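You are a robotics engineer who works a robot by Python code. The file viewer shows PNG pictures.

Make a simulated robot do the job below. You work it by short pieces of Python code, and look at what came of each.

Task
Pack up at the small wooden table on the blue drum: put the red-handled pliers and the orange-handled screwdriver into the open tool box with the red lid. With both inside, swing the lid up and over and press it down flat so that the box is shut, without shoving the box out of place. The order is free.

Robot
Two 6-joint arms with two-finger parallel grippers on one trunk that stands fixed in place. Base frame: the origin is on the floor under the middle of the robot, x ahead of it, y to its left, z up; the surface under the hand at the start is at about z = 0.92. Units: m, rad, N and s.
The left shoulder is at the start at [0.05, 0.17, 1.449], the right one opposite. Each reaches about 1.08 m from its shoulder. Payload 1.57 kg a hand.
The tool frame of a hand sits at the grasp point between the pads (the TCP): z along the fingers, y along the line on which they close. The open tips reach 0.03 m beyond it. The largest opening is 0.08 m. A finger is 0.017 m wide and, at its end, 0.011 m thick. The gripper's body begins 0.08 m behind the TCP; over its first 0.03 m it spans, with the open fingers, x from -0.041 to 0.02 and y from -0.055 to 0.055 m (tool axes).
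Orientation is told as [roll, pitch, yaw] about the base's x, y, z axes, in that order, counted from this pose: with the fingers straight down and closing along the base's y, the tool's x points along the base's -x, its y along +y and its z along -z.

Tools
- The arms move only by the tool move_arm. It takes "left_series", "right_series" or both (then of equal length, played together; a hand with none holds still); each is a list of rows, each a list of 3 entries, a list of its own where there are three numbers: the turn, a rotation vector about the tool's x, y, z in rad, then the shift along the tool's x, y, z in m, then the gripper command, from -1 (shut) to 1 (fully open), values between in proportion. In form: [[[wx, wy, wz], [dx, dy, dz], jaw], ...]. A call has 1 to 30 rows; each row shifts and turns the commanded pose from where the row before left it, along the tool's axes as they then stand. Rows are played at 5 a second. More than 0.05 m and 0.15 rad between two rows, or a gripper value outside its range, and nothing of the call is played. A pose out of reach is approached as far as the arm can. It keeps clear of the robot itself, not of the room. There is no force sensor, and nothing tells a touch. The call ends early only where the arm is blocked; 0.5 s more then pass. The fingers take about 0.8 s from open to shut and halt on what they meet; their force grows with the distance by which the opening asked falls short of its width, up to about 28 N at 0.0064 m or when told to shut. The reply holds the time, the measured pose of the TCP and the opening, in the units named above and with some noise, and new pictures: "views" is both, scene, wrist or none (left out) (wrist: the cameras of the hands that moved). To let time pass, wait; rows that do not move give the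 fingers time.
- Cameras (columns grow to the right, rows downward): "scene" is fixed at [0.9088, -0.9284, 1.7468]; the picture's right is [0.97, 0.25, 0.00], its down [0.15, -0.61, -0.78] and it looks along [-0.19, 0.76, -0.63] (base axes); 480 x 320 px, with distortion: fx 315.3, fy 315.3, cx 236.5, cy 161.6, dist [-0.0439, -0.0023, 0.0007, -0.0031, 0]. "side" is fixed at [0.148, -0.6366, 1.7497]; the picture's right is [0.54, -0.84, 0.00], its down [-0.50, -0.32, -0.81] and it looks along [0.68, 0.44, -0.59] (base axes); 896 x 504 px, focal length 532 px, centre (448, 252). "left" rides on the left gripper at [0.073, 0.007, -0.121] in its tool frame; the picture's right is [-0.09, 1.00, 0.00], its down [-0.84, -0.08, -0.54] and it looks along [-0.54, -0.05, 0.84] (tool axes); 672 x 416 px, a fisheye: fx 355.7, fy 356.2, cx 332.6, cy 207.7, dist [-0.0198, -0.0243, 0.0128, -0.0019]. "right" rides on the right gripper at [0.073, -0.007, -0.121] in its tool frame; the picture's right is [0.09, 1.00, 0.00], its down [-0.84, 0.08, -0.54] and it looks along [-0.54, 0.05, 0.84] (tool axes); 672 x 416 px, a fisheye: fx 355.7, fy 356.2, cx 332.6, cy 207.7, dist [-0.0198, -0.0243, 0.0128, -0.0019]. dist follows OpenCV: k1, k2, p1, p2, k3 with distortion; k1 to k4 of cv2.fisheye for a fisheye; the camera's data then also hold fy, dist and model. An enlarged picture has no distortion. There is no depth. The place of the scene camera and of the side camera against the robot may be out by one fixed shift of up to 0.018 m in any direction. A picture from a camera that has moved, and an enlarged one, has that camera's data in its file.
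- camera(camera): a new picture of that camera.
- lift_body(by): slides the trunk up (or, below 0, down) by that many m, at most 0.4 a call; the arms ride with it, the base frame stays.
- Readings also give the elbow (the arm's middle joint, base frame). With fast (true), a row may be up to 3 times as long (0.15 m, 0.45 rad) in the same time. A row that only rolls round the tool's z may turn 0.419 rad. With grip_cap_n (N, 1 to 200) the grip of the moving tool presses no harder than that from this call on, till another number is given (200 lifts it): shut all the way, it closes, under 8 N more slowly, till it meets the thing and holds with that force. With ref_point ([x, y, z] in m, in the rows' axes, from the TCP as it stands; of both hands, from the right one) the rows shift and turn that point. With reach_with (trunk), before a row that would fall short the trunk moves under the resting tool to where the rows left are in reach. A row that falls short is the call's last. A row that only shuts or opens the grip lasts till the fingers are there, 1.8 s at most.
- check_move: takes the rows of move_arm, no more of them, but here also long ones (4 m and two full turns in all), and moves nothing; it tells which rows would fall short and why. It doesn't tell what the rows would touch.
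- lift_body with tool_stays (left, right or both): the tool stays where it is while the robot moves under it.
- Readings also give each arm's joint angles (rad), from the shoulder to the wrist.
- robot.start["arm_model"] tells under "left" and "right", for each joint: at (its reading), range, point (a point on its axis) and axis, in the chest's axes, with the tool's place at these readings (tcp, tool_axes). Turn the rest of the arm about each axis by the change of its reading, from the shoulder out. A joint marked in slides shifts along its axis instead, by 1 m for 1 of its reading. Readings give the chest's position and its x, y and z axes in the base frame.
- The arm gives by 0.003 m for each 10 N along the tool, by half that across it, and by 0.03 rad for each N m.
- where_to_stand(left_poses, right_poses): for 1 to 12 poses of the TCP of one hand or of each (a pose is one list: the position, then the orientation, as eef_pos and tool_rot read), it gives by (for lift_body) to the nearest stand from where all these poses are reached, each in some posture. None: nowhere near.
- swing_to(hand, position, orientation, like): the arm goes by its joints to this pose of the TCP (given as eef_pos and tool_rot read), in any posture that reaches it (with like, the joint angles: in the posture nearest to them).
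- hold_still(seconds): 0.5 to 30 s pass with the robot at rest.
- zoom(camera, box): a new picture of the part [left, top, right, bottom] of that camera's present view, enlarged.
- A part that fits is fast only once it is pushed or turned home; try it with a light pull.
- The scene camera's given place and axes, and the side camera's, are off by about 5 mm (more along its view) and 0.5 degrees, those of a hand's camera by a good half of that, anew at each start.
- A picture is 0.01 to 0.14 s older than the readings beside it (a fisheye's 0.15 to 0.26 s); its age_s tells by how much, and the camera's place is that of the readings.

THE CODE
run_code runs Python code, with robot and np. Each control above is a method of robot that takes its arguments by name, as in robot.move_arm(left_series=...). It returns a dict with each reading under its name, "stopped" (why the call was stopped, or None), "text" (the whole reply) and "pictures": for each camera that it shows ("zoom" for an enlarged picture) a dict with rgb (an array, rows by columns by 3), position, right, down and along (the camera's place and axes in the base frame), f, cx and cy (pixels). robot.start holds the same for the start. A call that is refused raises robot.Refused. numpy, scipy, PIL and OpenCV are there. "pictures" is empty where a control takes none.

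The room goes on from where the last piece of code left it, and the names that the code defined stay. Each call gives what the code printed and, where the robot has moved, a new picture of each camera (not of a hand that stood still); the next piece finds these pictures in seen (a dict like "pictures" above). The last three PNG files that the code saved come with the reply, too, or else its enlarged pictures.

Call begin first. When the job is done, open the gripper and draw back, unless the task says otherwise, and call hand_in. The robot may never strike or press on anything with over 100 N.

Request:
begin()

```text
The code runs in /workdir/runs/start0.
t: 0.0
left_eef_pos: [0.794, 0.1709, 1.227]
left_tool_rot: [0.001, 0.003, 0.0]
left_grip_width: 0.0803
left_joint angles: [0.0, 0.0, 0.157, 0.185, 0.0, -1.571, 0.0]
left_elbow: [0.6919, 0.1727, 1.4511]
right_eef_pos: [0.794, -0.1704, 1.2272]
right_tool_rot: [0.001, 0.004, 0.001]
right_grip_width: 0.08
right_joint angles: [0.0, 0.0, 0.161, 0.182, 0.0, -1.571, 0.0]
right_elbow: [0.6928, -0.1677, 1.4499]
trunk travel left (down, up): [-0.954, 0.016]
chest position: [0.0033, -0.0003, 1.4491]
chest axes: [[1.0, 0.0, -0.0018], [0.0, 1.0, 0.0], [0.0018, 0.0, 1.0]]
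at 0 s; pictures: scene, right, left, side
```

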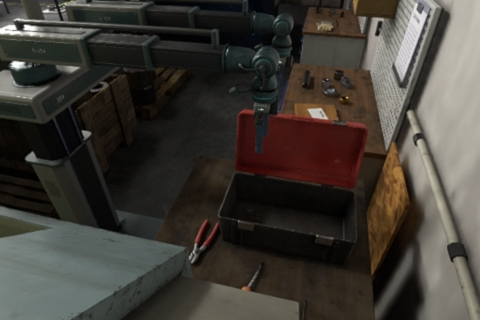

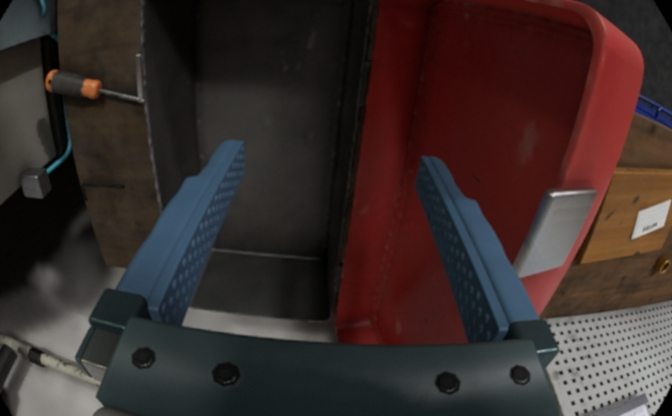

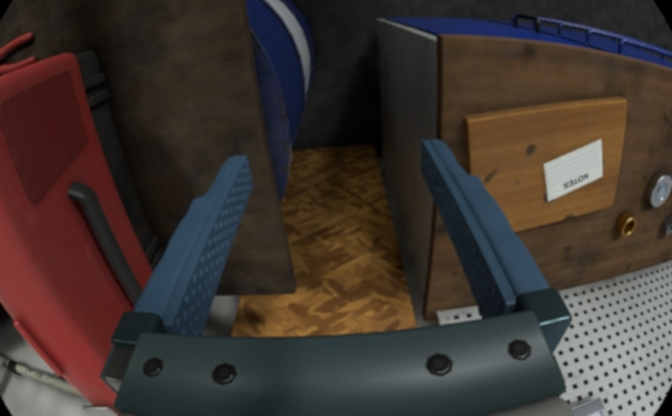

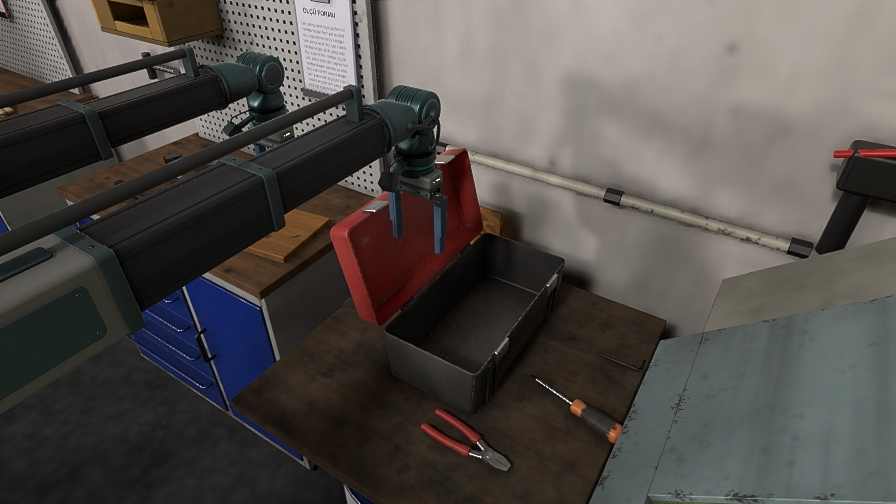

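```python
import json
s=robot.start
for k,v in s.items():
    if k not in('pictures','text'): print(k, v)
for k,p in s['pictures'].items():
    print(k,{a:(b if a!='rgb' else b.shape) for a,b in p.items()})
z1=robot.zoom(camera='side',box=[380,320,680,504])
z2=robot.zoom(camera='side',box=[300,130,600,430])
z3=robot.zoom(camera='scene',box=[150,90,390,320])
```

```text
stopped None
t 0.0
left_eef_pos [0.794, 0.1709, 1.227]
left_tool_rot [0.001, 0.003, 0.0]
left_grip_width 0.0803
left_joint angles [0.0, 0.0, 0.157, 0.185, 0.0, -1.571, 0.0]
left_elbow [0.6919, 0.1727, 1.4511]
right_eef_pos [0.794, -0.1704, 1.2272]
right_tool_rot [0.001, 0.004, 0.001]
right_grip_width 0.08
right_joint angles [0.0, 0.0, 0.161, 0.182, 0.0, -1.571, 0.0]
right_elbow [0.6928, -0.1677, 1.4499]
trunk travel left (down, up) [-0.954, 0.016]
chest position [0.0033, -0.0003, 1.4491]
chest axes [[1.0, 0.0, -0.0018], [0.0, 1.0, 0.0], [0.0018, 0.0, 1.0]]
arm_model {'left': {'at': [0.0, 0.00017, 0.15656, 0.185, 0.0, -1.5701, 0.0], 'range': [[-1.8675, 1.8675], [0.0, 0.0], [0.0, 0.24435], [0.0, 0.24435], [-2.86234, 2.86234], [-2.00713, 2.00713], [-3.00197, 3.00197]], 'point': [[0.0476, 0.17, -0.1092], [0.0474, 0.17, 0.0008], [0.4839, 0.17, 0.0016], [0.6889, 0.17, 0.002], [0.6889, 0.17, 0.002], [0.7889, 0.17, 0.0021], [0.789, 0.17, -0.0629]], 'axis': [[-0.0018, 0.0, 1.0], [0.0, 0.0, 0.0], [1.0, 0.0, 0.0018], [1.0, 0.0, 0.0018], [-1.0, 0.0, -0.0018], [0.0, -1.0, -0.0001], [-0.0025, -0.0001, 1.0]], 'slides': [False, False, True, True, False, False, False], 'tcp': [0.7894, 0.17, -0.2179], 'tool_axes': [[-1.0, 0.0, -0.0025], [0.0, 1.0, 0.0001], [0.0025, 0.0001, -1.0]]}, 'right': {'at': [0.0, 0.00017, 0.16057, 0.18082, 0.0, -1.5701, 0.0], 'range': [[-1.8675, 1.8675], [0.0, 0.0], [0.0, 0.24435], [0.0, 0.24435], [-2.86234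, 2.86234], [-2.00713, 2.00713], [-3.00197, 3.00197]], 'point': [[0.0476, -0.17, -0.1092], [0.0474, -0.17, 0.0008], [0.488, -0.17, 0.0016], [0.6889, -0.17, 0.002], [0.6889, -0.17, 0.002], [0.7889, -0.17, 0.0021], [0.789, -0.17, -0.0629]], 'axis': [[0.0018, 0.0, -1.0], [0.0, 0.0, 0.0], [1.0, 0.0, 0.0018], [1.0, 0.0, 0.0018], [1.0, 0.0, 0.0018], [0.0, -1.0, 0.0001], [0.0025, -0.0001, -1.0]], 'slides': [False, False, True, True, False, False, False], 'tcp': [0.7894, -0.17, -0.2179], 'tool_axes': [[-1.0, 0.0, -0.0025], [0.0, 1.0, -0.0001], [0.0025, -0.0001, -1.0]]}}
scene {'position': array([ 0.9088, -0.9284,  1.7468]), 'right': array([0.9691, 0.2466, 0.    ]), 'down': array([ 0.1543, -0.6061, -0.7803]), 'along': array([-0.1925,  0.7562, -0.6254]), 'f': 315.3, 'cx': 236.5, 'cy': 161.6, 'fy': 315.3, 'dist': array([-0.0439, -0.0023,  0.0007, -0.0031,  0.    ]), 'model': 'radial', 'age_s': 0.031, 'rgb': (320, 480, 3)}
right {'position': array([ 0.7207, -0.1765,  1.3495]), 'right': array([-9.300e-02,  9.957e-01, -4.000e-04]), 'down': array([0.837 , 0.0784, 0.5416]), 'along': array([ 0.5393,  0.0501, -0.8406]), 'f': 355.7, 'cx': 332.6, 'cy': 207.7, 'fy': 356.2, 'dist': array([-0.0198, -0.0243,  0.0128, -0.0019]), 'model': 'fisheye', 'age_s': 0.224, 'rgb': (416, 672, 3)}
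left {'position': array([0.7205, 0.1774, 1.3483]), 'right': array([ 0.0916,  0.9958, -0.0013]), 'down': array([ 0.837 , -0.0763,  0.542 ]), 'along': array([ 0.5396, -0.0508, -0.8404]), 'f': 355.7, 'cx': 332.6, 'cy': 207.7, 'fy': 356.2, 'dist': array([-0.0198, -0.0243,  0.0128, -0.0019]), 'model': 'fisheye', 'age_s': 0.185, 'rgb': (416, 672, 3)}
side {'position': array([ 0.148 , -0.6366,  1.7497]), 'right': array([ 0.5397, -0.8419,  0.    ]), 'down': array([-0.4958, -0.3178, -0.8082]), 'along': array([ 0.6804,  0.4361, -0.589 ]), 'f': 532.2, 'cx': 448.0, 'cy': 252.0, 'age_s': 0.041, 'rgb': (504, 896, 3)}
at 0 s; pictures: 002_zoom.png, 003_zoom.png, 004_zoom.png
```

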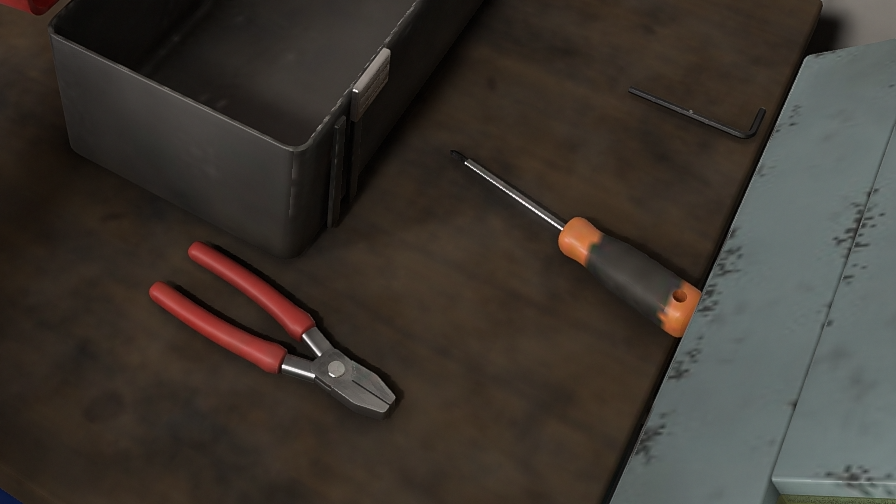

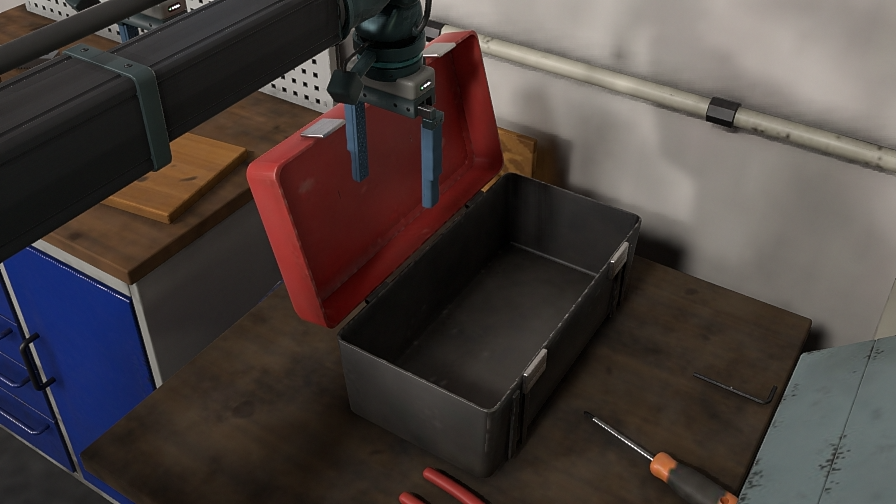

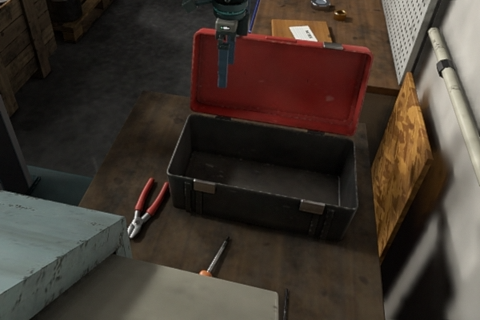

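```python
import cv2
from PIL import Image
from scipy.spatial.transform import Rotation as Rot
np.set_printoptions(precision=4,suppress=True)
def ray(p,u,v):
    f=p['f'];fy=p.get('fy',f)
    K=np.array([[f,0,p['cx']],[0,fy,p['cy']],[0,0,1.]])
    pt=np.array([[[u,v]]],float)
    m=p.get('model')
    if m=='fisheye': x,y=cv2.fisheye.undistortPoints(pt,K,np.array(p['dist'],float))[0,0]
    elif m=='radial': x,y=cv2.undistortPoints(pt,K,np.array(p['dist'],float))[0,0]
    else: x,y=(u-p['cx'])/f,(v-p['cy'])/fy
    d=x*np.array(p['right'])+y*np.array(p['down'])+np.array(p['along'])
    return np.array(p['position'],float),d/np.linalg.norm(d)
def proj(p,P):
    P=np.atleast_2d(np.array(P,float))-p['position']
    c=np.stack([P@p['right'],P@p['down'],P@p['along']],1)
    f=p['f'];fy=p.get('fy',f)
    K=np.array([[f,0,p['cx']],[0,fy,p['cy']],[0,0,1.]])
    m=p.get('model')
    if m=='fisheye': return cv2.fisheye.projectPoints(c[None],np.zeros(3),np.zeros(3),K,np.array(p['dist'],float))[0][0]
    if m=='radial': return cv2.projectPoints(c,np.zeros(3),np.zeros(3),K,np.array(p['dist'],float))[0][:,0]
    return np.stack([c[:,0]/c[:,2]*f+p['cx'],c[:,1]/c[:,2]*fy+p['cy']],1)
def onz(p,u,v,z):
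    o,d=ray(p,u,v); return o+d*(z-o[2])/d[2]
def tri(*obs):
    A=np.zeros((3,3));b=np.zeros(3);rs=[ray(*o) for o in obs]
    for o,d in rs:
        M=np.eye(3)-np.outer(d,d);A+=M;b+=M@o
    X=np.linalg.solve(A,b)
    return X,np.array([np.linalg.norm(np.cross(X-o,d)) for o,d in rs])
Z1,Z2,Z3=[z['pictures']['zoom'] for z in (z1,z2,z3)]
print({a:b for a,b in Z3.items() if a!='rgb'},Z3['rgb'].shape)
S=s['pictures']
print('plier tip',tri((Z1,390,408),(Z3,132,237)))
print('plier h1',tri((Z1,155,290),(Z3,152,180)))
print('plier h2',tri((Z1,193,249),(Z3,167,184)))
print('sd tip',tri((Z1,452,153),(Z3,228,237)))
print('box near-front top',tri((Z2,492,411),(Z3,167,173)))
print('box near-back top',tri((Z2,340,336),(Z3,191,114)))
print('box far-front top',tri((Z2,640,217),(Z3,357,208)))
print('box far-back top',tri((Z2,508,174),(Z3,354,138)))
print('lid near top',tri((Z2,268,168),(Z3,197,32)))
print('lid far top',tri((Z2,474,33),(Z3,371,51)))
for n,(u,v) in dict(a=(232,403),b=(667,321),c=(345,303)).items(): print(n,onz(S['side'],u,v,0.92))
for n,(u,v) in dict(a=(141,94),b=(365,123),c=(382,318),d=(80,205)).items(): print(n,onz(Z3,u,v,0.92))
for rows in ([[[0,0,0],[0,0,0.1],1]],[[[0,0,0],[0.3,0,0.0],1]],[[[0,0,0],[0.34,0,0.0],1]]):
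    print(robot.check_move(right_series=rows)['text'])
```

```text
{'position': array([ 0.9088, -0.9284,  1.7468]), 'right': array([0.9691, 0.2466, 0.    ]), 'down': array([ 0.1543, -0.6061, -0.7803]), 'along': array([-0.1925,  0.7562, -0.6254]), 'f': 428.7, 'cx': 191.8, 'cy': 99.0, 'age_s': 0.031} (320, 480, 3)
plier tip (array([ 0.6433, -0.4378,  0.9154]), array([0.0082, 0.0082]))
plier h1 (array([ 0.6348, -0.2668,  0.913 ]), array([0.005, 0.005]))
plier h2 (array([ 0.6754, -0.2708,  0.9143]), array([0.0048, 0.0048]))
sd tip (array([ 0.8492, -0.384 ,  0.9163]), array([0.0061, 0.0061]))
box near-front top (array([ 0.7002, -0.338 ,  1.035 ]), array([0.0052, 0.0052]))
box near-back top (array([ 0.7025, -0.1371,  1.0358]), array([0.0061, 0.0061]))
box far-front top (array([ 1.0954, -0.3361,  1.0375]), array([0.0064, 0.0064]))
box far-back top (array([ 1.0961, -0.1328,  1.0365]), array([0.01, 0.01]))
lid near top (array([ 0.7007, -0.0636,  1.2349]), array([0.0018, 0.0018]))
lid far top (array([ 1.0871, -0.0782,  1.2444]), array([0.008, 0.008]))
a [0.4731 0.0606 0.92  ]
b [ 1.1504 -0.5787  0.92  ]
c [0.8059 0.0713 0.92  ]
a [0.4941 0.0564 0.92  ]
b [1.1654 0.0872 0.92  ]
c [ 1.1642 -0.4795  0.92  ]
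d [ 0.4975 -0.3808  0.92  ]
right hand would fall short: row 1 (row 1: the arm can't take that pose from this posture; short by 0.1 m and 0.0 rad; the last pose is in reach with the trunk moved by -0.1 m; with reach_with the robot looks for a place from which the rows are in reach)
every row is in reach
right hand would fall short: row 1 (row 1: joint 2, 3 at its end (1 is at the shoulder); short by 0.005 m and 0.0 rad; no clear posture reaches the last pose from here; with reach_with the robot looks for a place from which the rows are in reach)
at 0 s; pictures: scene, side
```

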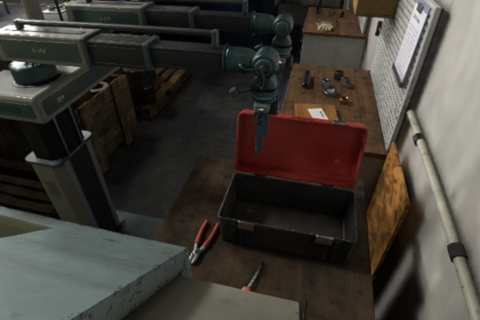

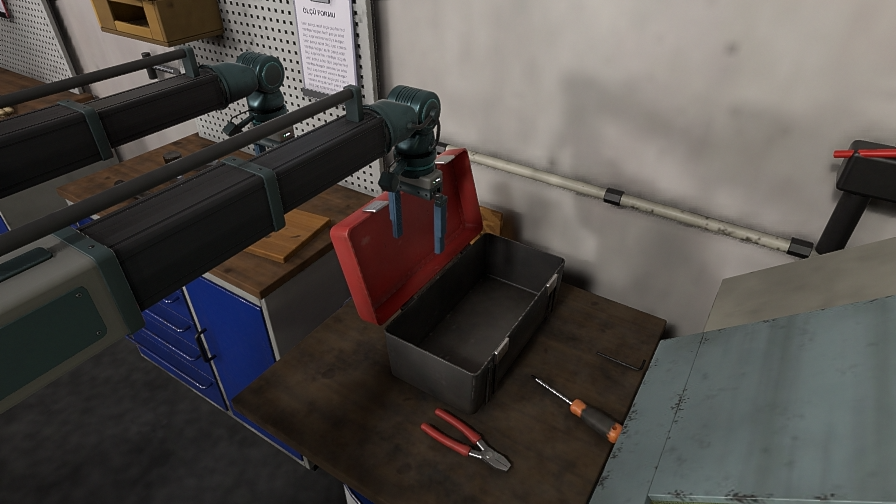

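```python
z4=robot.zoom(camera='side',box=[560,130,896,504])['pictures']['zoom']
z5=robot.zoom(camera='scene',box=[0,120,320,320])['pictures']['zoom']
print(tri((S['side'],661,340),(S['scene'],186,247)))
print(tri((S['side'],722,279),(S['scene'],299,302)))
```

```text
(array([ 0.7236, -0.6003,  1.242 ]), array([0.0042, 0.0042]))
(array([ 0.9461, -0.6437,  1.2145]), array([0.0053, 0.0053]))
at 0 s; pictures: 009_zoom.png, 010_zoom.png
```

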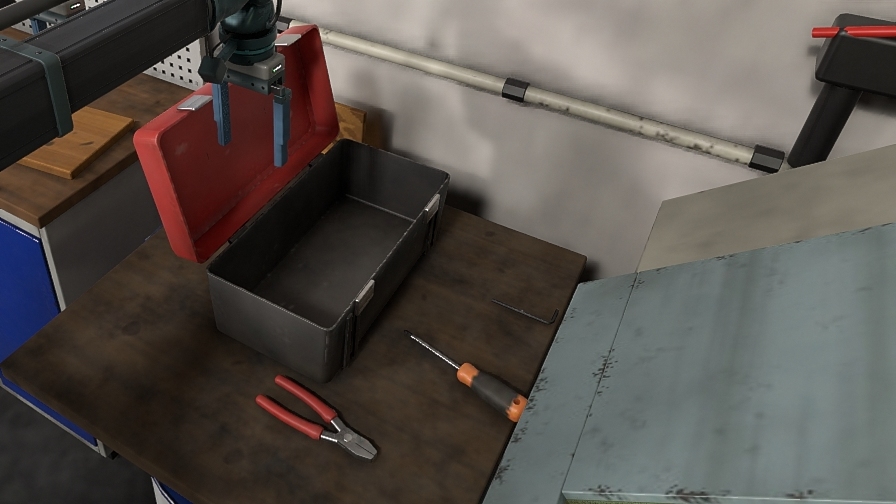

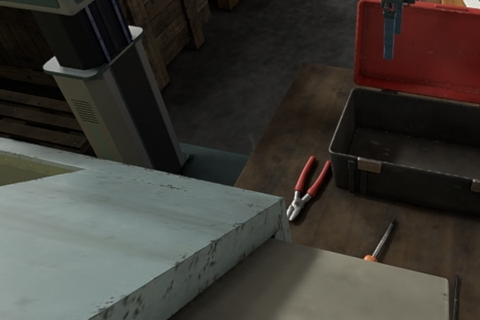

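```python
R0=np.diag([-1.,1,-1])
def Rof(rpy): return Rot.from_euler('xyz',rpy).as_matrix()@R0
def rpyof(R): return Rot.from_matrix(R@R0.T).as_euler('xyz')
last={k:v for k,v in robot.start.items()}
jaw={'left':1.,'right':1.}
def upd(r):
    global last
    for k,v in r.items():
        if k!='pictures': last[k]=v
    return r
def show(h='right'):
    print('t',last['t'],h,last[h+'_eef_pos'],last[h+'_tool_rot'],'w',last[h+'_grip_width'],'q',last[h+'_joint angles'],'chest z',last['chest position'][2],'stopped',last.get('stopped'))
def pose(h): return np.array(last[h+'_eef_pos'],float),Rof(last[h+'_tool_rot'])
def mkrows(p,R,wps,j,step=0.03,astep=0.12):
    rows=[]
    for (p1,R1) in wps:
        p1=np.array(p1,float)
        rv=Rot.from_matrix(R.T@R1).as_rotvec()
        n=max(1,int(np.ceil(max(np.linalg.norm(p1-p)/step,np.linalg.norm(rv)/astep))))
        dp=(p1-p)/n
        for i in range(n):
            rows.append([list(map(float,rv/n)),list(map(float,R.T@dp)),float(j)])
            R=R@Rot.from_rotvec(rv/n).as_matrix()
        p=p1
    return rows
def go(h,pos,rpy=None,j=None,step=0.03,astep=0.12,views='none',check=True,**kw):
    p,R=pose(h)
    pos=np.array([p[i] if pos[i] is None else pos[i] for i in range(3)],float)
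    R1=R if rpy is None else Rof(rpy)
    if j is not None: jaw[h]=j
    rows=mkrows(p,R,[(pos,R1)],jaw[h],step,astep)
    assert len(rows)<=30,len(rows)
    if check:
        c=robot.check_move(**{h+'_series':rows})['text']
        if 'every row is in reach' not in c:
            print('CHECK:',c); raise RuntimeError('not in reach')
    r=upd(robot.move_arm(**{h+'_series':rows},views=views,**kw))
    show(h)
    if r['stopped']: print(r['text'])
    return r
def lift(by,**kw):
    r=upd(robot.lift_body(by=float(by),**kw)); show('right')
    if r['stopped']: print(r['text'])
    return r
def cam(c): 
    return robot.camera(camera=c)['pictures'][c]
def zoom(c,box): return robot.zoom(camera=c,box=list(box))['pictures']['zoom']
r=go('left',[0.50,0.26,None],[0,0,0],step=0.04)
r=go('right',[0.62,-0.38,None],[0,0,0],step=0.04)
print(r['text'])
```

```text
t 2.1 left [0.499, 0.2589, 1.2284] [-0.003, -0.002, 0.0] w 0.0803 q [0.197, 0.0, 0.014, 0.04, 0.003, -1.567, -0.197] chest z 1.4485 stopped None
t 3.9 right [0.6189, -0.3806, 1.2277] [0.001, 0.0, 0.002] w 0.08 q [0.354, 0.0, 0.093, 0.112, 0.003, -1.571, -0.356] chest z 1.4488 stopped None
t: 3.9
left_eef_pos: [0.4994, 0.2573, 1.2289]
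left_tool_rot: [-0.001, 0.0, 0.0]
left_grip_width: 0.0803
left_joint angles: [0.195, 0.0, 0.016, 0.042, 0.002, -1.571, -0.195]
left_elbow: [0.3985, 0.2381, 1.4503]
right_eef_pos: [0.6189, -0.3806, 1.2277]
right_tool_rot: [0.001, 0.0, 0.002]
right_grip_width: 0.08
right_joint angles: [0.354, 0.0, 0.093, 0.112, 0.003, -1.571, -0.356]
right_elbow: [0.5241, -0.3445, 1.4481]
right joints allow a turn about the tool's z of: [3.316, -2.618]
trunk travel left (down, up): [-0.954, 0.016]
chest position: [0.0008, -0.001, 1.4488]
chest axes: [[1.0, 0.0002, -0.0009], [-0.0002, 1.0, 0.0005], [0.0009, -0.0005, 1.0]]
at 4 s; pictures: scene, right, left, side
```

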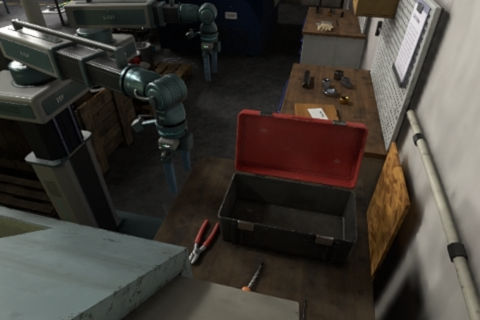

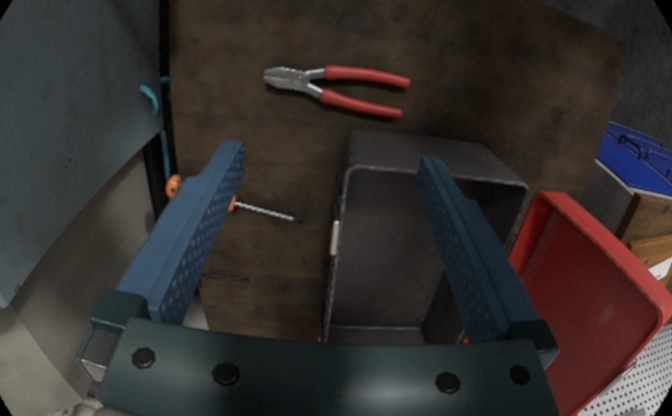

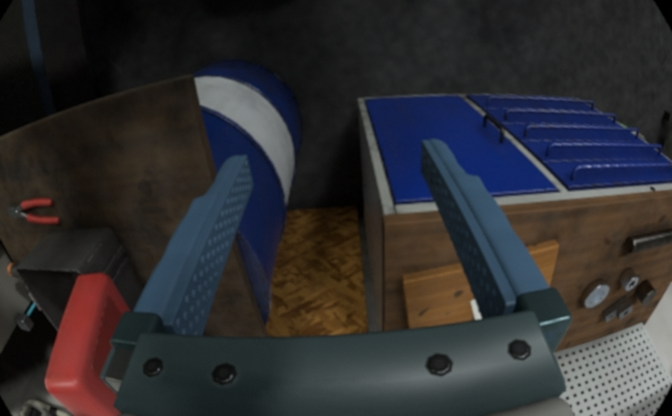

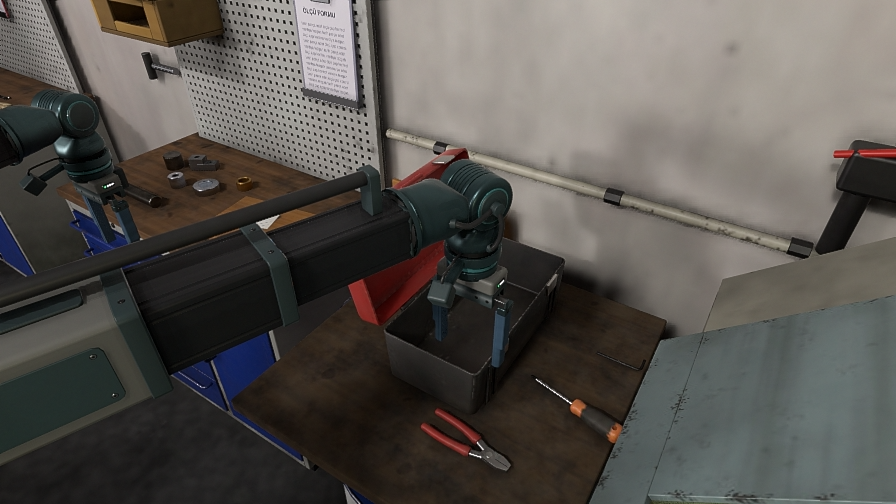

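```python
A0=cam('right')
A1=zoom('right',[240,30,440,150])
r=go('right',[0.74,-0.46,None],[0,0,0])
robot.hold_still(seconds=0.5)
B0=cam('right')
B1=zoom('right',[200,50,440,200])
```

```text
t 5.5 right [0.7407, -0.4601, 1.2279] [0.0, 0.001, 0.001] w 0.08 q [0.398, 0.0, 0.164, 0.183, 0.0, -1.573, -0.398] chest z 1.4488 stopped None
at 6 s; pictures: scene, right, side, 017_zoom.png, 022_zoom.png
```

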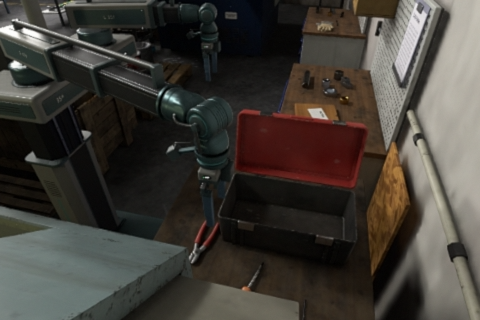

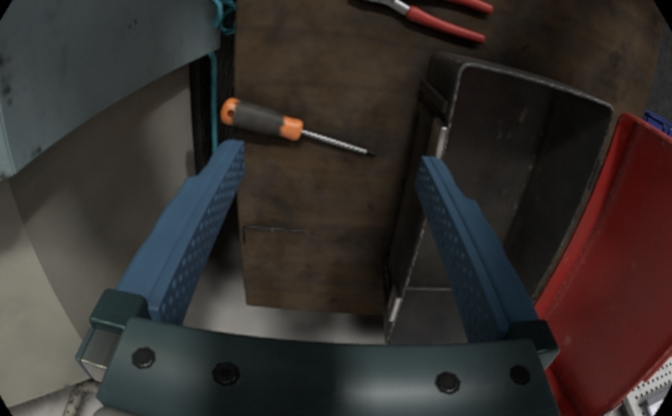

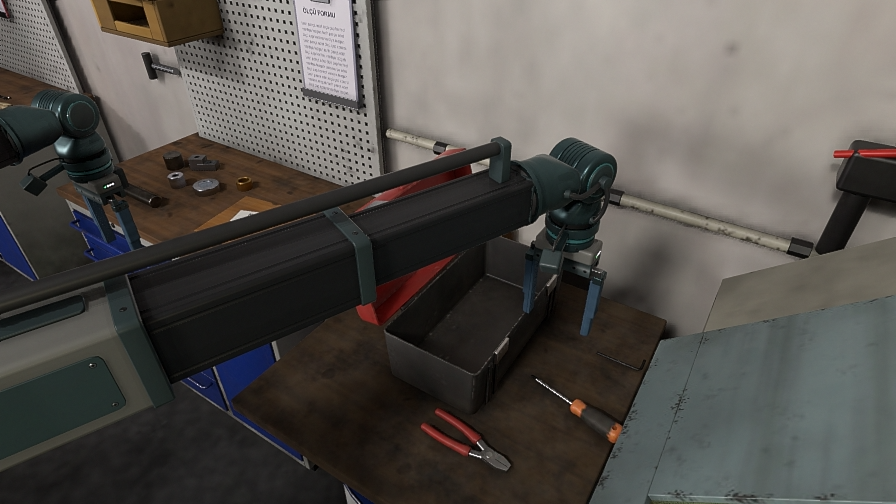

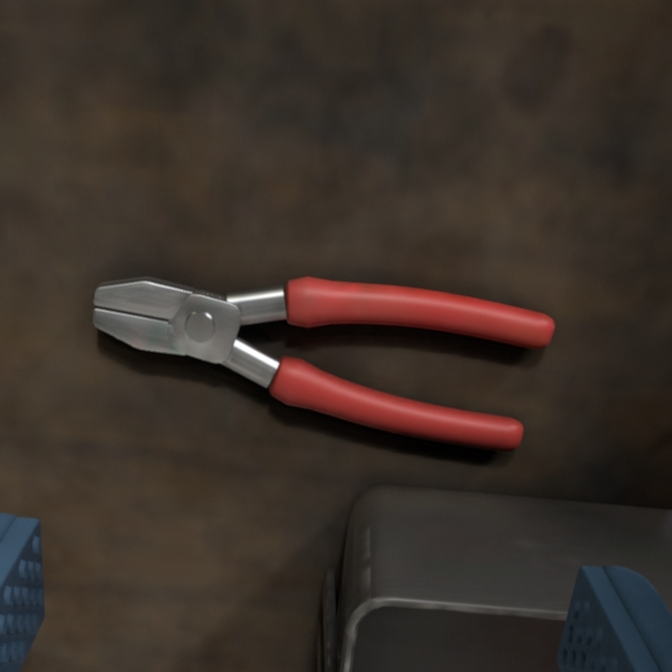

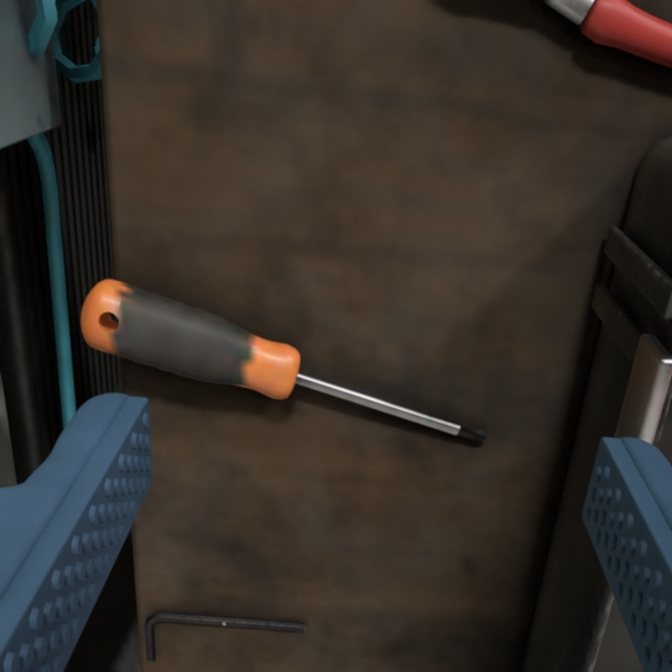

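```python
print('sd tip',tri((B1,487,437),(A0,302,220)),tri((B1,487,437),(Z1,452,153)))
print('sd collar',tri((B1,298,380),(Z1,563,229)))
print('sd hole',tri((B1,108,320),(Z1,679,296)))
print('allen end',tri((B1,304,627),(Z1,629,90)),tri((B1,304,627),(A0,249,279)))
print('pl rivet',tri((A1,201,325),(Z1,337,369)))
print('pl h1 end',tri((A1,553,331),(Z1,151,290)),tri((A1,553,331),(B0,493,10)))
print('pl h2 end',tri((A1,522,434),(Z1,190,248)),tri((A1,522,434),(B0,485,39)))
print('pl tip',tri((A1,94,308),(Z1,391,405)))
print('box corner', tri((A0,346,170),(B0,462,66)),tri((A0,346,170),(Z2,492,411)))
print('box corner back', tri((A0,528,186),(B0,613,107)),tri((A0,528,186),(Z2,340,336)))
print('machine corner', tri((A0,4,306),(B0,12,176)),tri((B0,12,176),(S['side'],661,340)))
print('machine corner low', tri((A0,160,130),(B0,220,48)))
print('table corner',tri((B0,247,304),(S['side'],667,321)))
for z in (0.915,0.925):
  print(z)
  for n,(p,u,v) in dict(tip=(A1,94,308),rivet=(A1,201,325),g1=(A1,305,278),g2=(A1,288,405),h1=(A1,553,331),h2=(A1,522,434),m1=(A1,400,286),m2=(A1,385,431)).items(): print(n,onz(p,u,v,z))
for z in (0.925,0.935):
  for n,(p,u,v) in dict(butt=(B1,82,313),collar=(B1,298,376),s1=(B1,185,301),s2=(B1,165,371)).items(): print(n,onz(p,u,v,z))
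print(onz(B1,102,100,0.915),onz(B1,133,550,0.915))
```

```text
sd tip (array([ 0.8447, -0.3965,  0.9313]), array([0.0078, 0.0078])) (array([ 0.8699, -0.3816,  0.8863]), array([0.0007, 0.0007]))
sd collar (array([ 0.8359, -0.4863,  0.9058]), array([0.0045, 0.0045]))
sd hole (array([ 0.802 , -0.5753,  0.9368]), array([0.0044, 0.0044]))
allen end (array([ 1.0045, -0.4761,  0.8925]), array([0.0054, 0.0054])) (array([ 0.9803, -0.4834,  0.9241]), array([0.0066, 0.0066]))
pl rivet (array([ 0.633 , -0.4143,  0.9402]), array([0.0043, 0.0043]))
pl h1 end (array([ 0.6282, -0.2769,  0.9195]), array([0.0046, 0.0046])) (array([ 0.633 , -0.2773,  0.9257]), array([0.0064, 0.0064]))
pl h2 end (array([ 0.668 , -0.2819,  0.9241]), array([0.0047, 0.0047])) (array([ 0.6735, -0.2817,  0.9265]), array([0.0059, 0.0059]))
pl tip (array([ 0.6302, -0.4537,  0.9402]), array([0.0048, 0.0048]))
box corner (array([ 0.6996, -0.354 ,  1.0486]), array([0.0066, 0.0066])) (array([ 0.6837, -0.3563,  1.0594]), array([0.0063, 0.0063]))
box corner back (array([ 0.6989, -0.146 ,  1.0389]), array([0.0048, 0.0048])) (array([ 0.6998, -0.1433,  1.0314]), array([0.0019, 0.0019]))
machine corner (array([ 0.7344, -0.6305,  1.2384]), array([0.0052, 0.0052])) (array([ 0.7244, -0.6052,  1.2457]), array([0.0057, 0.0057]))
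machine corner low (array([ 0.7213, -0.6055,  0.915 ]), array([0.0074, 0.0074]))
table corner (array([ 1.1669, -0.5784,  0.913 ]), array([0.0051, 0.0051]))
0.915
tip [ 0.6393 -0.4614  0.915 ]
rivet [ 0.6418 -0.4194  0.915 ]
g1 [ 0.6206 -0.38    0.915 ]
g2 [ 0.67   -0.3824  0.915 ]
h1 [ 0.631 -0.28   0.915]
h2 [ 0.673  -0.2838  0.915 ]
m1 [ 0.6201 -0.3429  0.915 ]
m2 [ 0.6771 -0.3412  0.915 ]
0.925
tip [ 0.6371 -0.4597  0.925 ]
rivet [ 0.6396 -0.4186  0.925 ]
g1 [ 0.6189 -0.3801  0.925 ]
g2 [ 0.6672 -0.3825  0.925 ]
h1 [ 0.6291 -0.2825  0.925 ]
h2 [ 0.67   -0.2862  0.925 ]
m1 [ 0.6183 -0.3439  0.925 ]
m2 [ 0.674  -0.3422  0.925 ]
butt [ 0.8067 -0.5945  0.925 ]
collar [ 0.8289 -0.4892  0.925 ]
s1 [ 0.7963 -0.5448  0.925 ]
s2 [ 0.8324 -0.5557  0.925 ]
butt [ 0.8034 -0.5915  0.935 ]
collar [ 0.8252 -0.4886  0.935 ]
s1 [ 0.7933 -0.5429  0.935 ]
s2 [ 0.8285 -0.5535  0.935 ]
[ 0.7146 -0.5806  0.915 ] [ 0.9464 -0.5803  0.915 ]
at 6 s; pictures: none, as the robot has not moved
```

```python
for n,p in dict(A0=A0,A1=A1,B0=B0,B1=B1).items(): print(n,{a:b for a,b in p.items() if a!='rgb'})
def ortho(p,z,x0,x1,y0,y1,res=0.001):
    xs=np.arange(x0,x1,res);ys=np.arange(y0,y1,res)
    X,Y=np.meshgrid(xs,ys,indexing='ij')
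    P=np.stack([X.ravel(),Y.ravel(),np.full(X.size,z)],1)
    uv=proj(p,P).reshape(X.shape+(2,)).astype(np.float32)
    return cv2.remap(np.ascontiguousarray(p['rgb']),uv[...,0],uv[...,1],cv2.INTER_CUBIC)
ims=[ortho(p,0.92,0.58,1.05,-0.62,-0.25) for p in (A0,B0,S['side'])]
im=np.concatenate(ims,1)
Image.fromarray(np.clip(im*1.6,0,255).astype(np.uint8)).save('o.png')
```

```text
A0 {'position': array([ 0.5452, -0.3868,  1.3492]), 'right': array([-0.0939,  0.9956,  0.003 ]), 'down': array([0.8371, 0.0773, 0.5416]), 'along': array([ 0.539 ,  0.0534, -0.8406]), 'f': 355.7, 'cx': 332.6, 'cy': 207.7, 'fy': 356.2, 'dist': array([-0.0198, -0.0243,  0.0128, -0.0019]), 'model': 'fisheye', 'age_s': 0.219}
A1 {'position': array([ 0.5452, -0.3868,  1.3492]), 'right': array([-0.0939,  0.9956,  0.003 ]), 'down': array([0.8371, 0.0773, 0.5416]), 'along': array([ 0.539 ,  0.0534, -0.8406]), 'f': 1048.9, 'cx': 309.1, 'cy': 721.1, 'age_s': 0.219}
B0 {'position': array([ 0.6683, -0.4651,  1.3495]), 'right': array([-0.0906,  0.9958, -0.    ]), 'down': array([0.8382, 0.0763, 0.5401]), 'along': array([ 0.5378,  0.0489, -0.8416]), 'f': 355.7, 'cx': 332.6, 'cy': 207.7, 'fy': 356.2, 'dist': array([-0.0198, -0.0243,  0.0128, -0.0019]), 'model': 'fisheye', 'age_s': 0.221}
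B1 {'position': array([ 0.6683, -0.4651,  1.3495]), 'right': array([-0.0906,  0.9958, -0.    ]), 'down': array([0.8382, 0.0763, 0.5401]), 'along': array([ 0.5378,  0.0489, -0.8416]), 'f': 880.1, 'cx': 374.6, 'cy': 567.8, 'age_s': 0.221}
at 6 s; pictures: o.png
```

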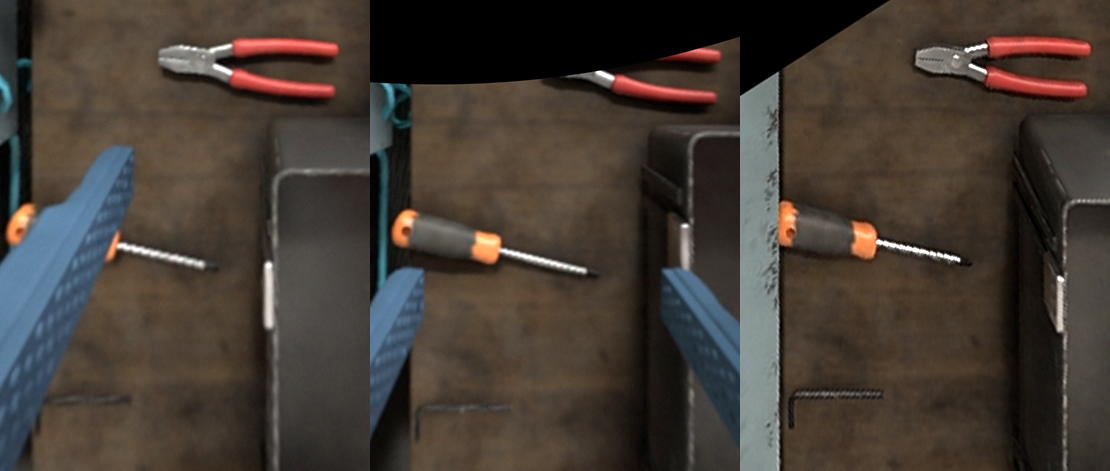

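```python
def settle(t=0.6):
    r=upd(robot.hold_still(seconds=t)); return r
go('right',[0.80,-0.27,None],[0,0,0]); settle(0.8); show()
C0=cam('right')
go('right',[0.645,-0.38,None],[0,0,-np.pi/2]); settle(0.8); show()
D0=cam('right')
Image.fromarray(cv2.resize(C0['rgb'],None,fx=2,fy=2,interpolation=cv2.INTER_CUBIC)).save('c.png')
ims=[ortho(p,0.92,0.58,1.05,-0.62,-0.25) for p in (B0,C0,D0)]
im=np.concatenate(ims,1)
Image.fromarray(np.clip(im*1.6,0,255).astype(np.uint8)).save('o.png')
```

```text
t 8.0 right [0.8008, -0.268, 1.2268] [0.0, -0.006, -0.002] w 0.08 q [0.129, 0.0, 0.168, 0.185, 0.0, -1.566, -0.129] chest z 1.4492 stopped None
t 8.8 right [0.8009, -0.2681, 1.2268] [0.0, -0.006, -0.002] w 0.08 q [0.131, 0.0, 0.168, 0.185, 0.002, -1.566, -0.129] chest z 1.4492 stopped None
t 11.9 right [0.6451, -0.3804, 1.2273] [-0.005, -0.005, -1.576] w 0.08 q [0.339, 0.0, 0.106, 0.122, -0.005, -1.571, 1.237] chest z 1.4492 stopped None
t 12.7 right [0.6455, -0.3803, 1.2272] [-0.005, -0.006, -1.574] w 0.08 q [0.339, 0.0, 0.106, 0.122, -0.007, -1.573, 1.234] chest z 1.4492 stopped None
at 13 s; pictures: scene, right, side, c.png, o.png
```

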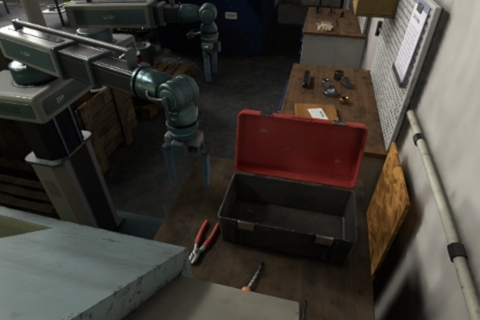

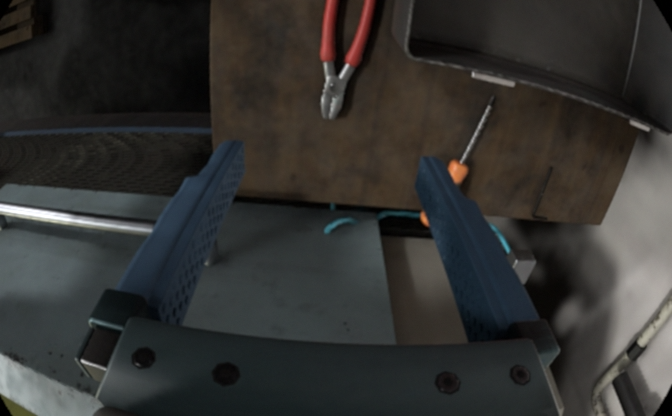

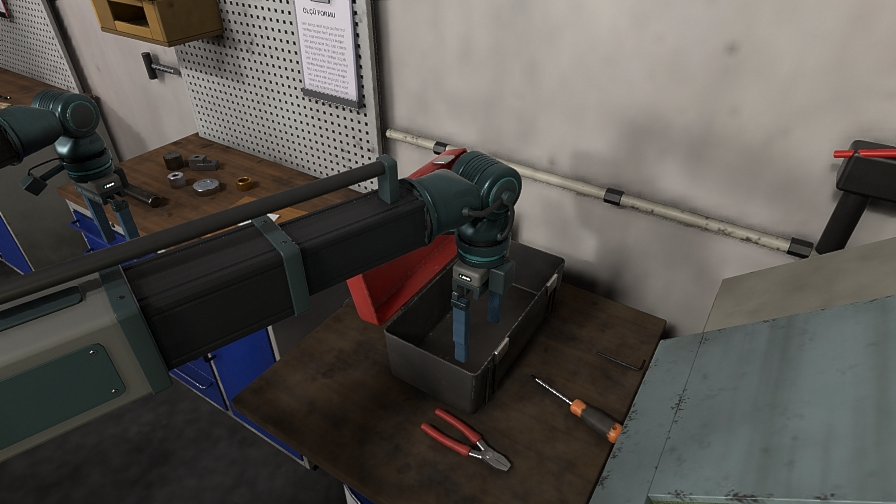

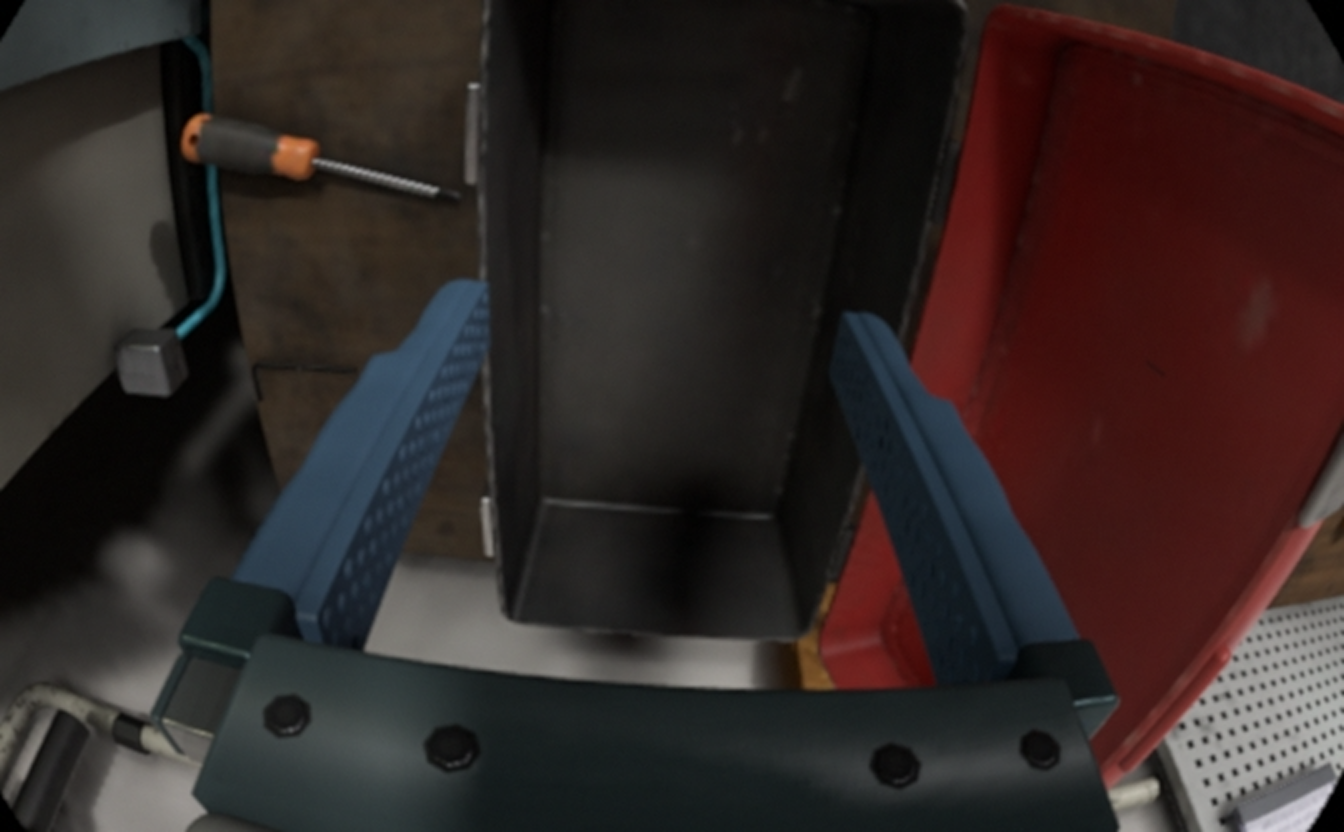

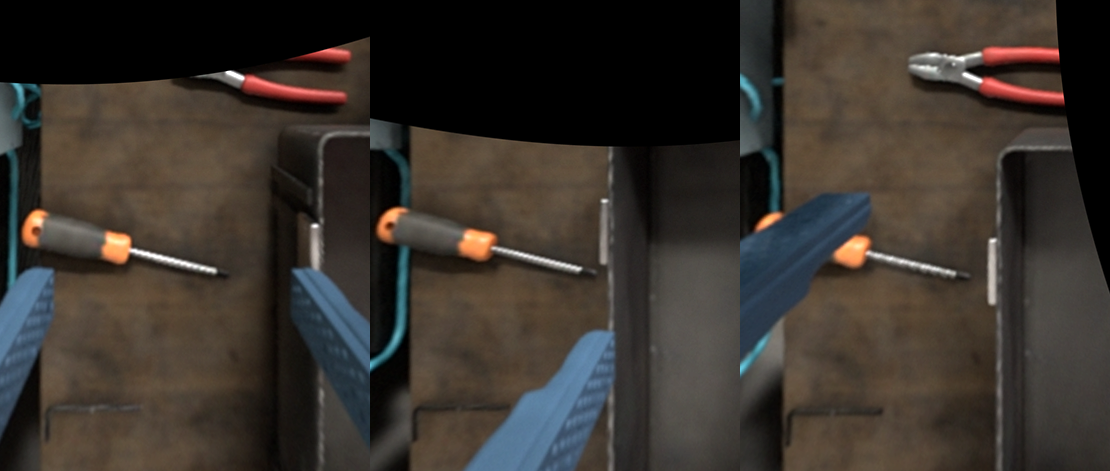

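```python
print('sd tip',tri((B0,375,155),(C0,230,99),(D0,494,96)))
print('sd collar',tri((B0,302,132),(C0,158,80.5),(D0,462,164)))
print('sd hole',tri((B1,108,320),(C0,97,69)))
print('latch',tri((B0,443,127),(C0,238,42),(D0,473,72)))
print('box near front',tri((B0,462,66),(D0,409,55)))
print('box near back',tri((B0,613,107),(C0,481,3)))
for n,(p,u,v) in dict(ff=(C0,254,308),fb=(C0,402,318),nb=(C0,482,3),nf=(D0,409,55),f1=(C0,242,100),b1=(C0,470,100)).items(): print(n,onz(p,u,v,1.04))
for n,(p,u,v) in dict(ff=(C0,272,250),fb=(C0,388,258),f1=(C0,273,100),b1=(C0,418,105)).items(): print(n,onz(p,u,v,0.924))
print('machine',tri((B0,220,48),(D0,378,209)),tri((B0,220,48),(C0,97,18)))
lift(-0.16); 
go('right',[0.648,-0.372,None],[0,0,-np.pi/2]); settle(); show()
E0=cam('right')
E1=zoom('right',[220,0,460,240])
im=ortho(E0,0.928,0.58,0.74,-0.48,-0.28,0.00025)
Image.fromarray(np.clip(im*1.4,0,255).astype(np.uint8)).save('o.png')
```

```text
sd tip (array([ 0.8538, -0.3915,  0.9243]), array([0.001 , 0.0013, 0.0022]))
sd collar (array([ 0.8258, -0.488 ,  0.9366]), array([0.0009, 0.0015, 0.002 ]))
sd hole (array([ 0.7993, -0.5743,  0.9532]), array([0.0003, 0.0003]))
latch (array([ 0.766 , -0.3509,  1.043 ]), array([0.0015, 0.0021, 0.0034]))
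box near front (array([ 0.706 , -0.344 ,  1.0389]), array([0.0012, 0.0012]))
box near back (array([ 0.7021, -0.1482,  1.0462]), array([0.0015, 0.0015]))
ff [ 1.0979 -0.3468  1.04  ]
fb [ 1.1003 -0.1439  1.04  ]
nb [ 0.7027 -0.1451  1.04  ]
nf [ 0.707  -0.3437  1.04  ]
f1 [ 0.8192 -0.3488  1.04  ]
b1 [ 0.7966 -0.1392  1.04  ]
ff [ 1.091  -0.3369  0.924 ]
fb [ 1.0907 -0.1523  0.924 ]
f1 [ 0.852  -0.3371  0.924 ]
b1 [ 0.8406 -0.1566  0.924 ]
machine (array([ 0.7342, -0.6116,  0.8734]), array([0.0031, 0.0031])) (array([ 0.7283, -0.6017,  0.9094]), array([0.0019, 0.0019]))
t 14.8 right [0.6442, -0.3806, 1.0676] [-0.004, -0.007, -1.572] w 0.08 q [0.337, 0.0, 0.106, 0.122, -0.007, -1.573, 1.236] chest z 1.2861 stopped None
t 15.4 right [0.6486, -0.3733, 1.0665] [-0.001, 0.004, -1.572] w 0.08 q [0.328, 0.0, 0.106, 0.124, 0.003, -1.571, 1.244] chest z 1.2894 stopped None
t 16.0 right [0.6485, -0.3735, 1.0664] [-0.001, 0.005, -1.572] w 0.08 q [0.328, 0.0, 0.106, 0.124, 0.005, -1.571, 1.244] chest z 1.2893 stopped None
at 16 s; pictures: scene, right, left, side, o.png
```

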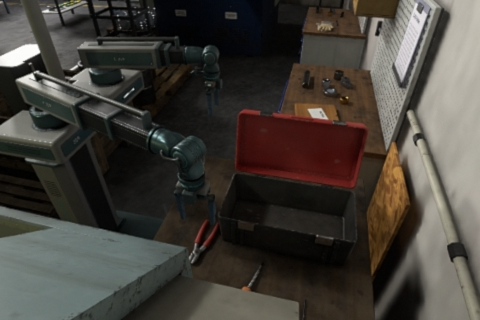

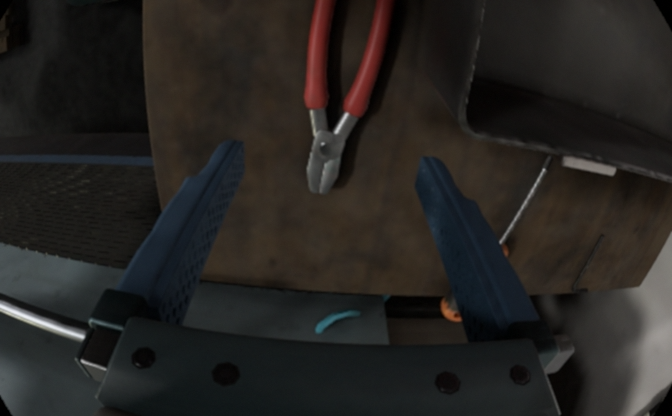

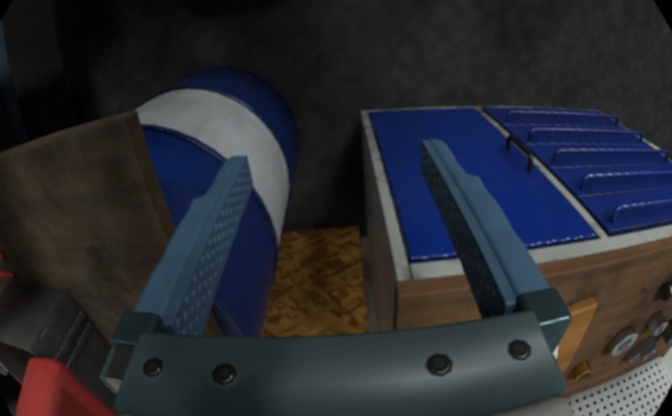

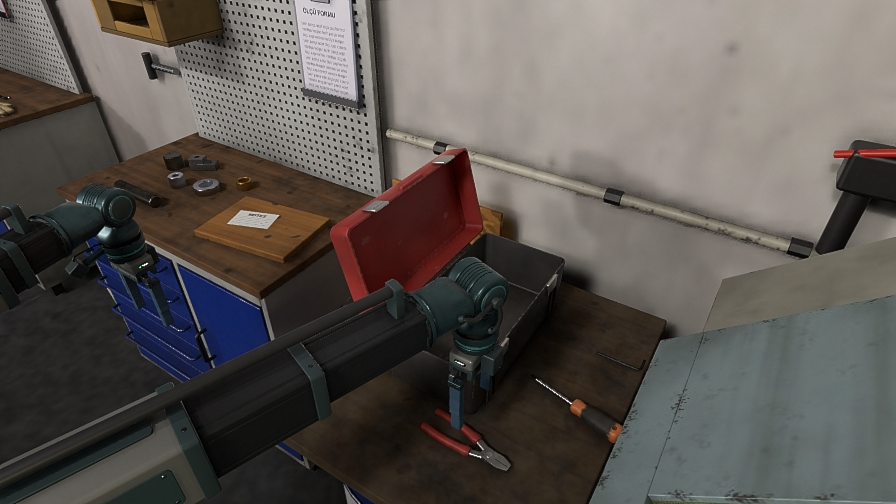

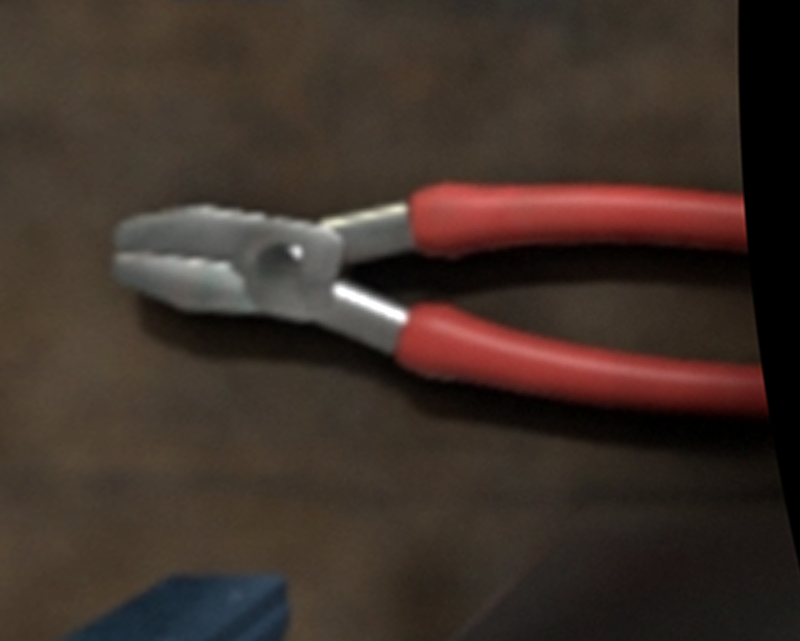

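```python
go('right',[0.6503,-0.369,None],[0,0,np.radians(-94.6)],j=0.75); settle(); show()
lift(0.985-last['right_eef_pos'][2]); settle(); show()
zoom('side',[380,330,580,504]); zoom('scene',[150,170,270,290]); 
```

```text
t 16.8 right [0.6508, -0.3675, 1.068] [0.002, -0.003, -1.65] w 0.0699 q [0.316, 0.0, 0.106, 0.122, -0.003, -1.567, 1.333] chest z 1.2893 stopped None
t 17.4 right [0.6508, -0.3675, 1.068] [0.002, -0.003, -1.65] w 0.0699 q [0.316, 0.0, 0.106, 0.122, -0.003, -1.567, 1.333] chest z 1.2893 stopped None
t 18.9 right [0.6505, -0.3669, 0.9844] [0.002, -0.003, -1.65] w 0.0699 q [0.316, 0.0, 0.106, 0.122, -0.002, -1.567, 1.332] chest z 1.2065 stopped None
t 19.5 right [0.6507, -0.3669, 0.9843] [0.002, -0.001, -1.65] w 0.0699 q [0.316, 0.0, 0.106, 0.122, -0.002, -1.567, 1.332] chest z 1.2065 stopped None
at 20 s; pictures: scene, right, left, side, 045_zoom.png, 046_zoom.png
```

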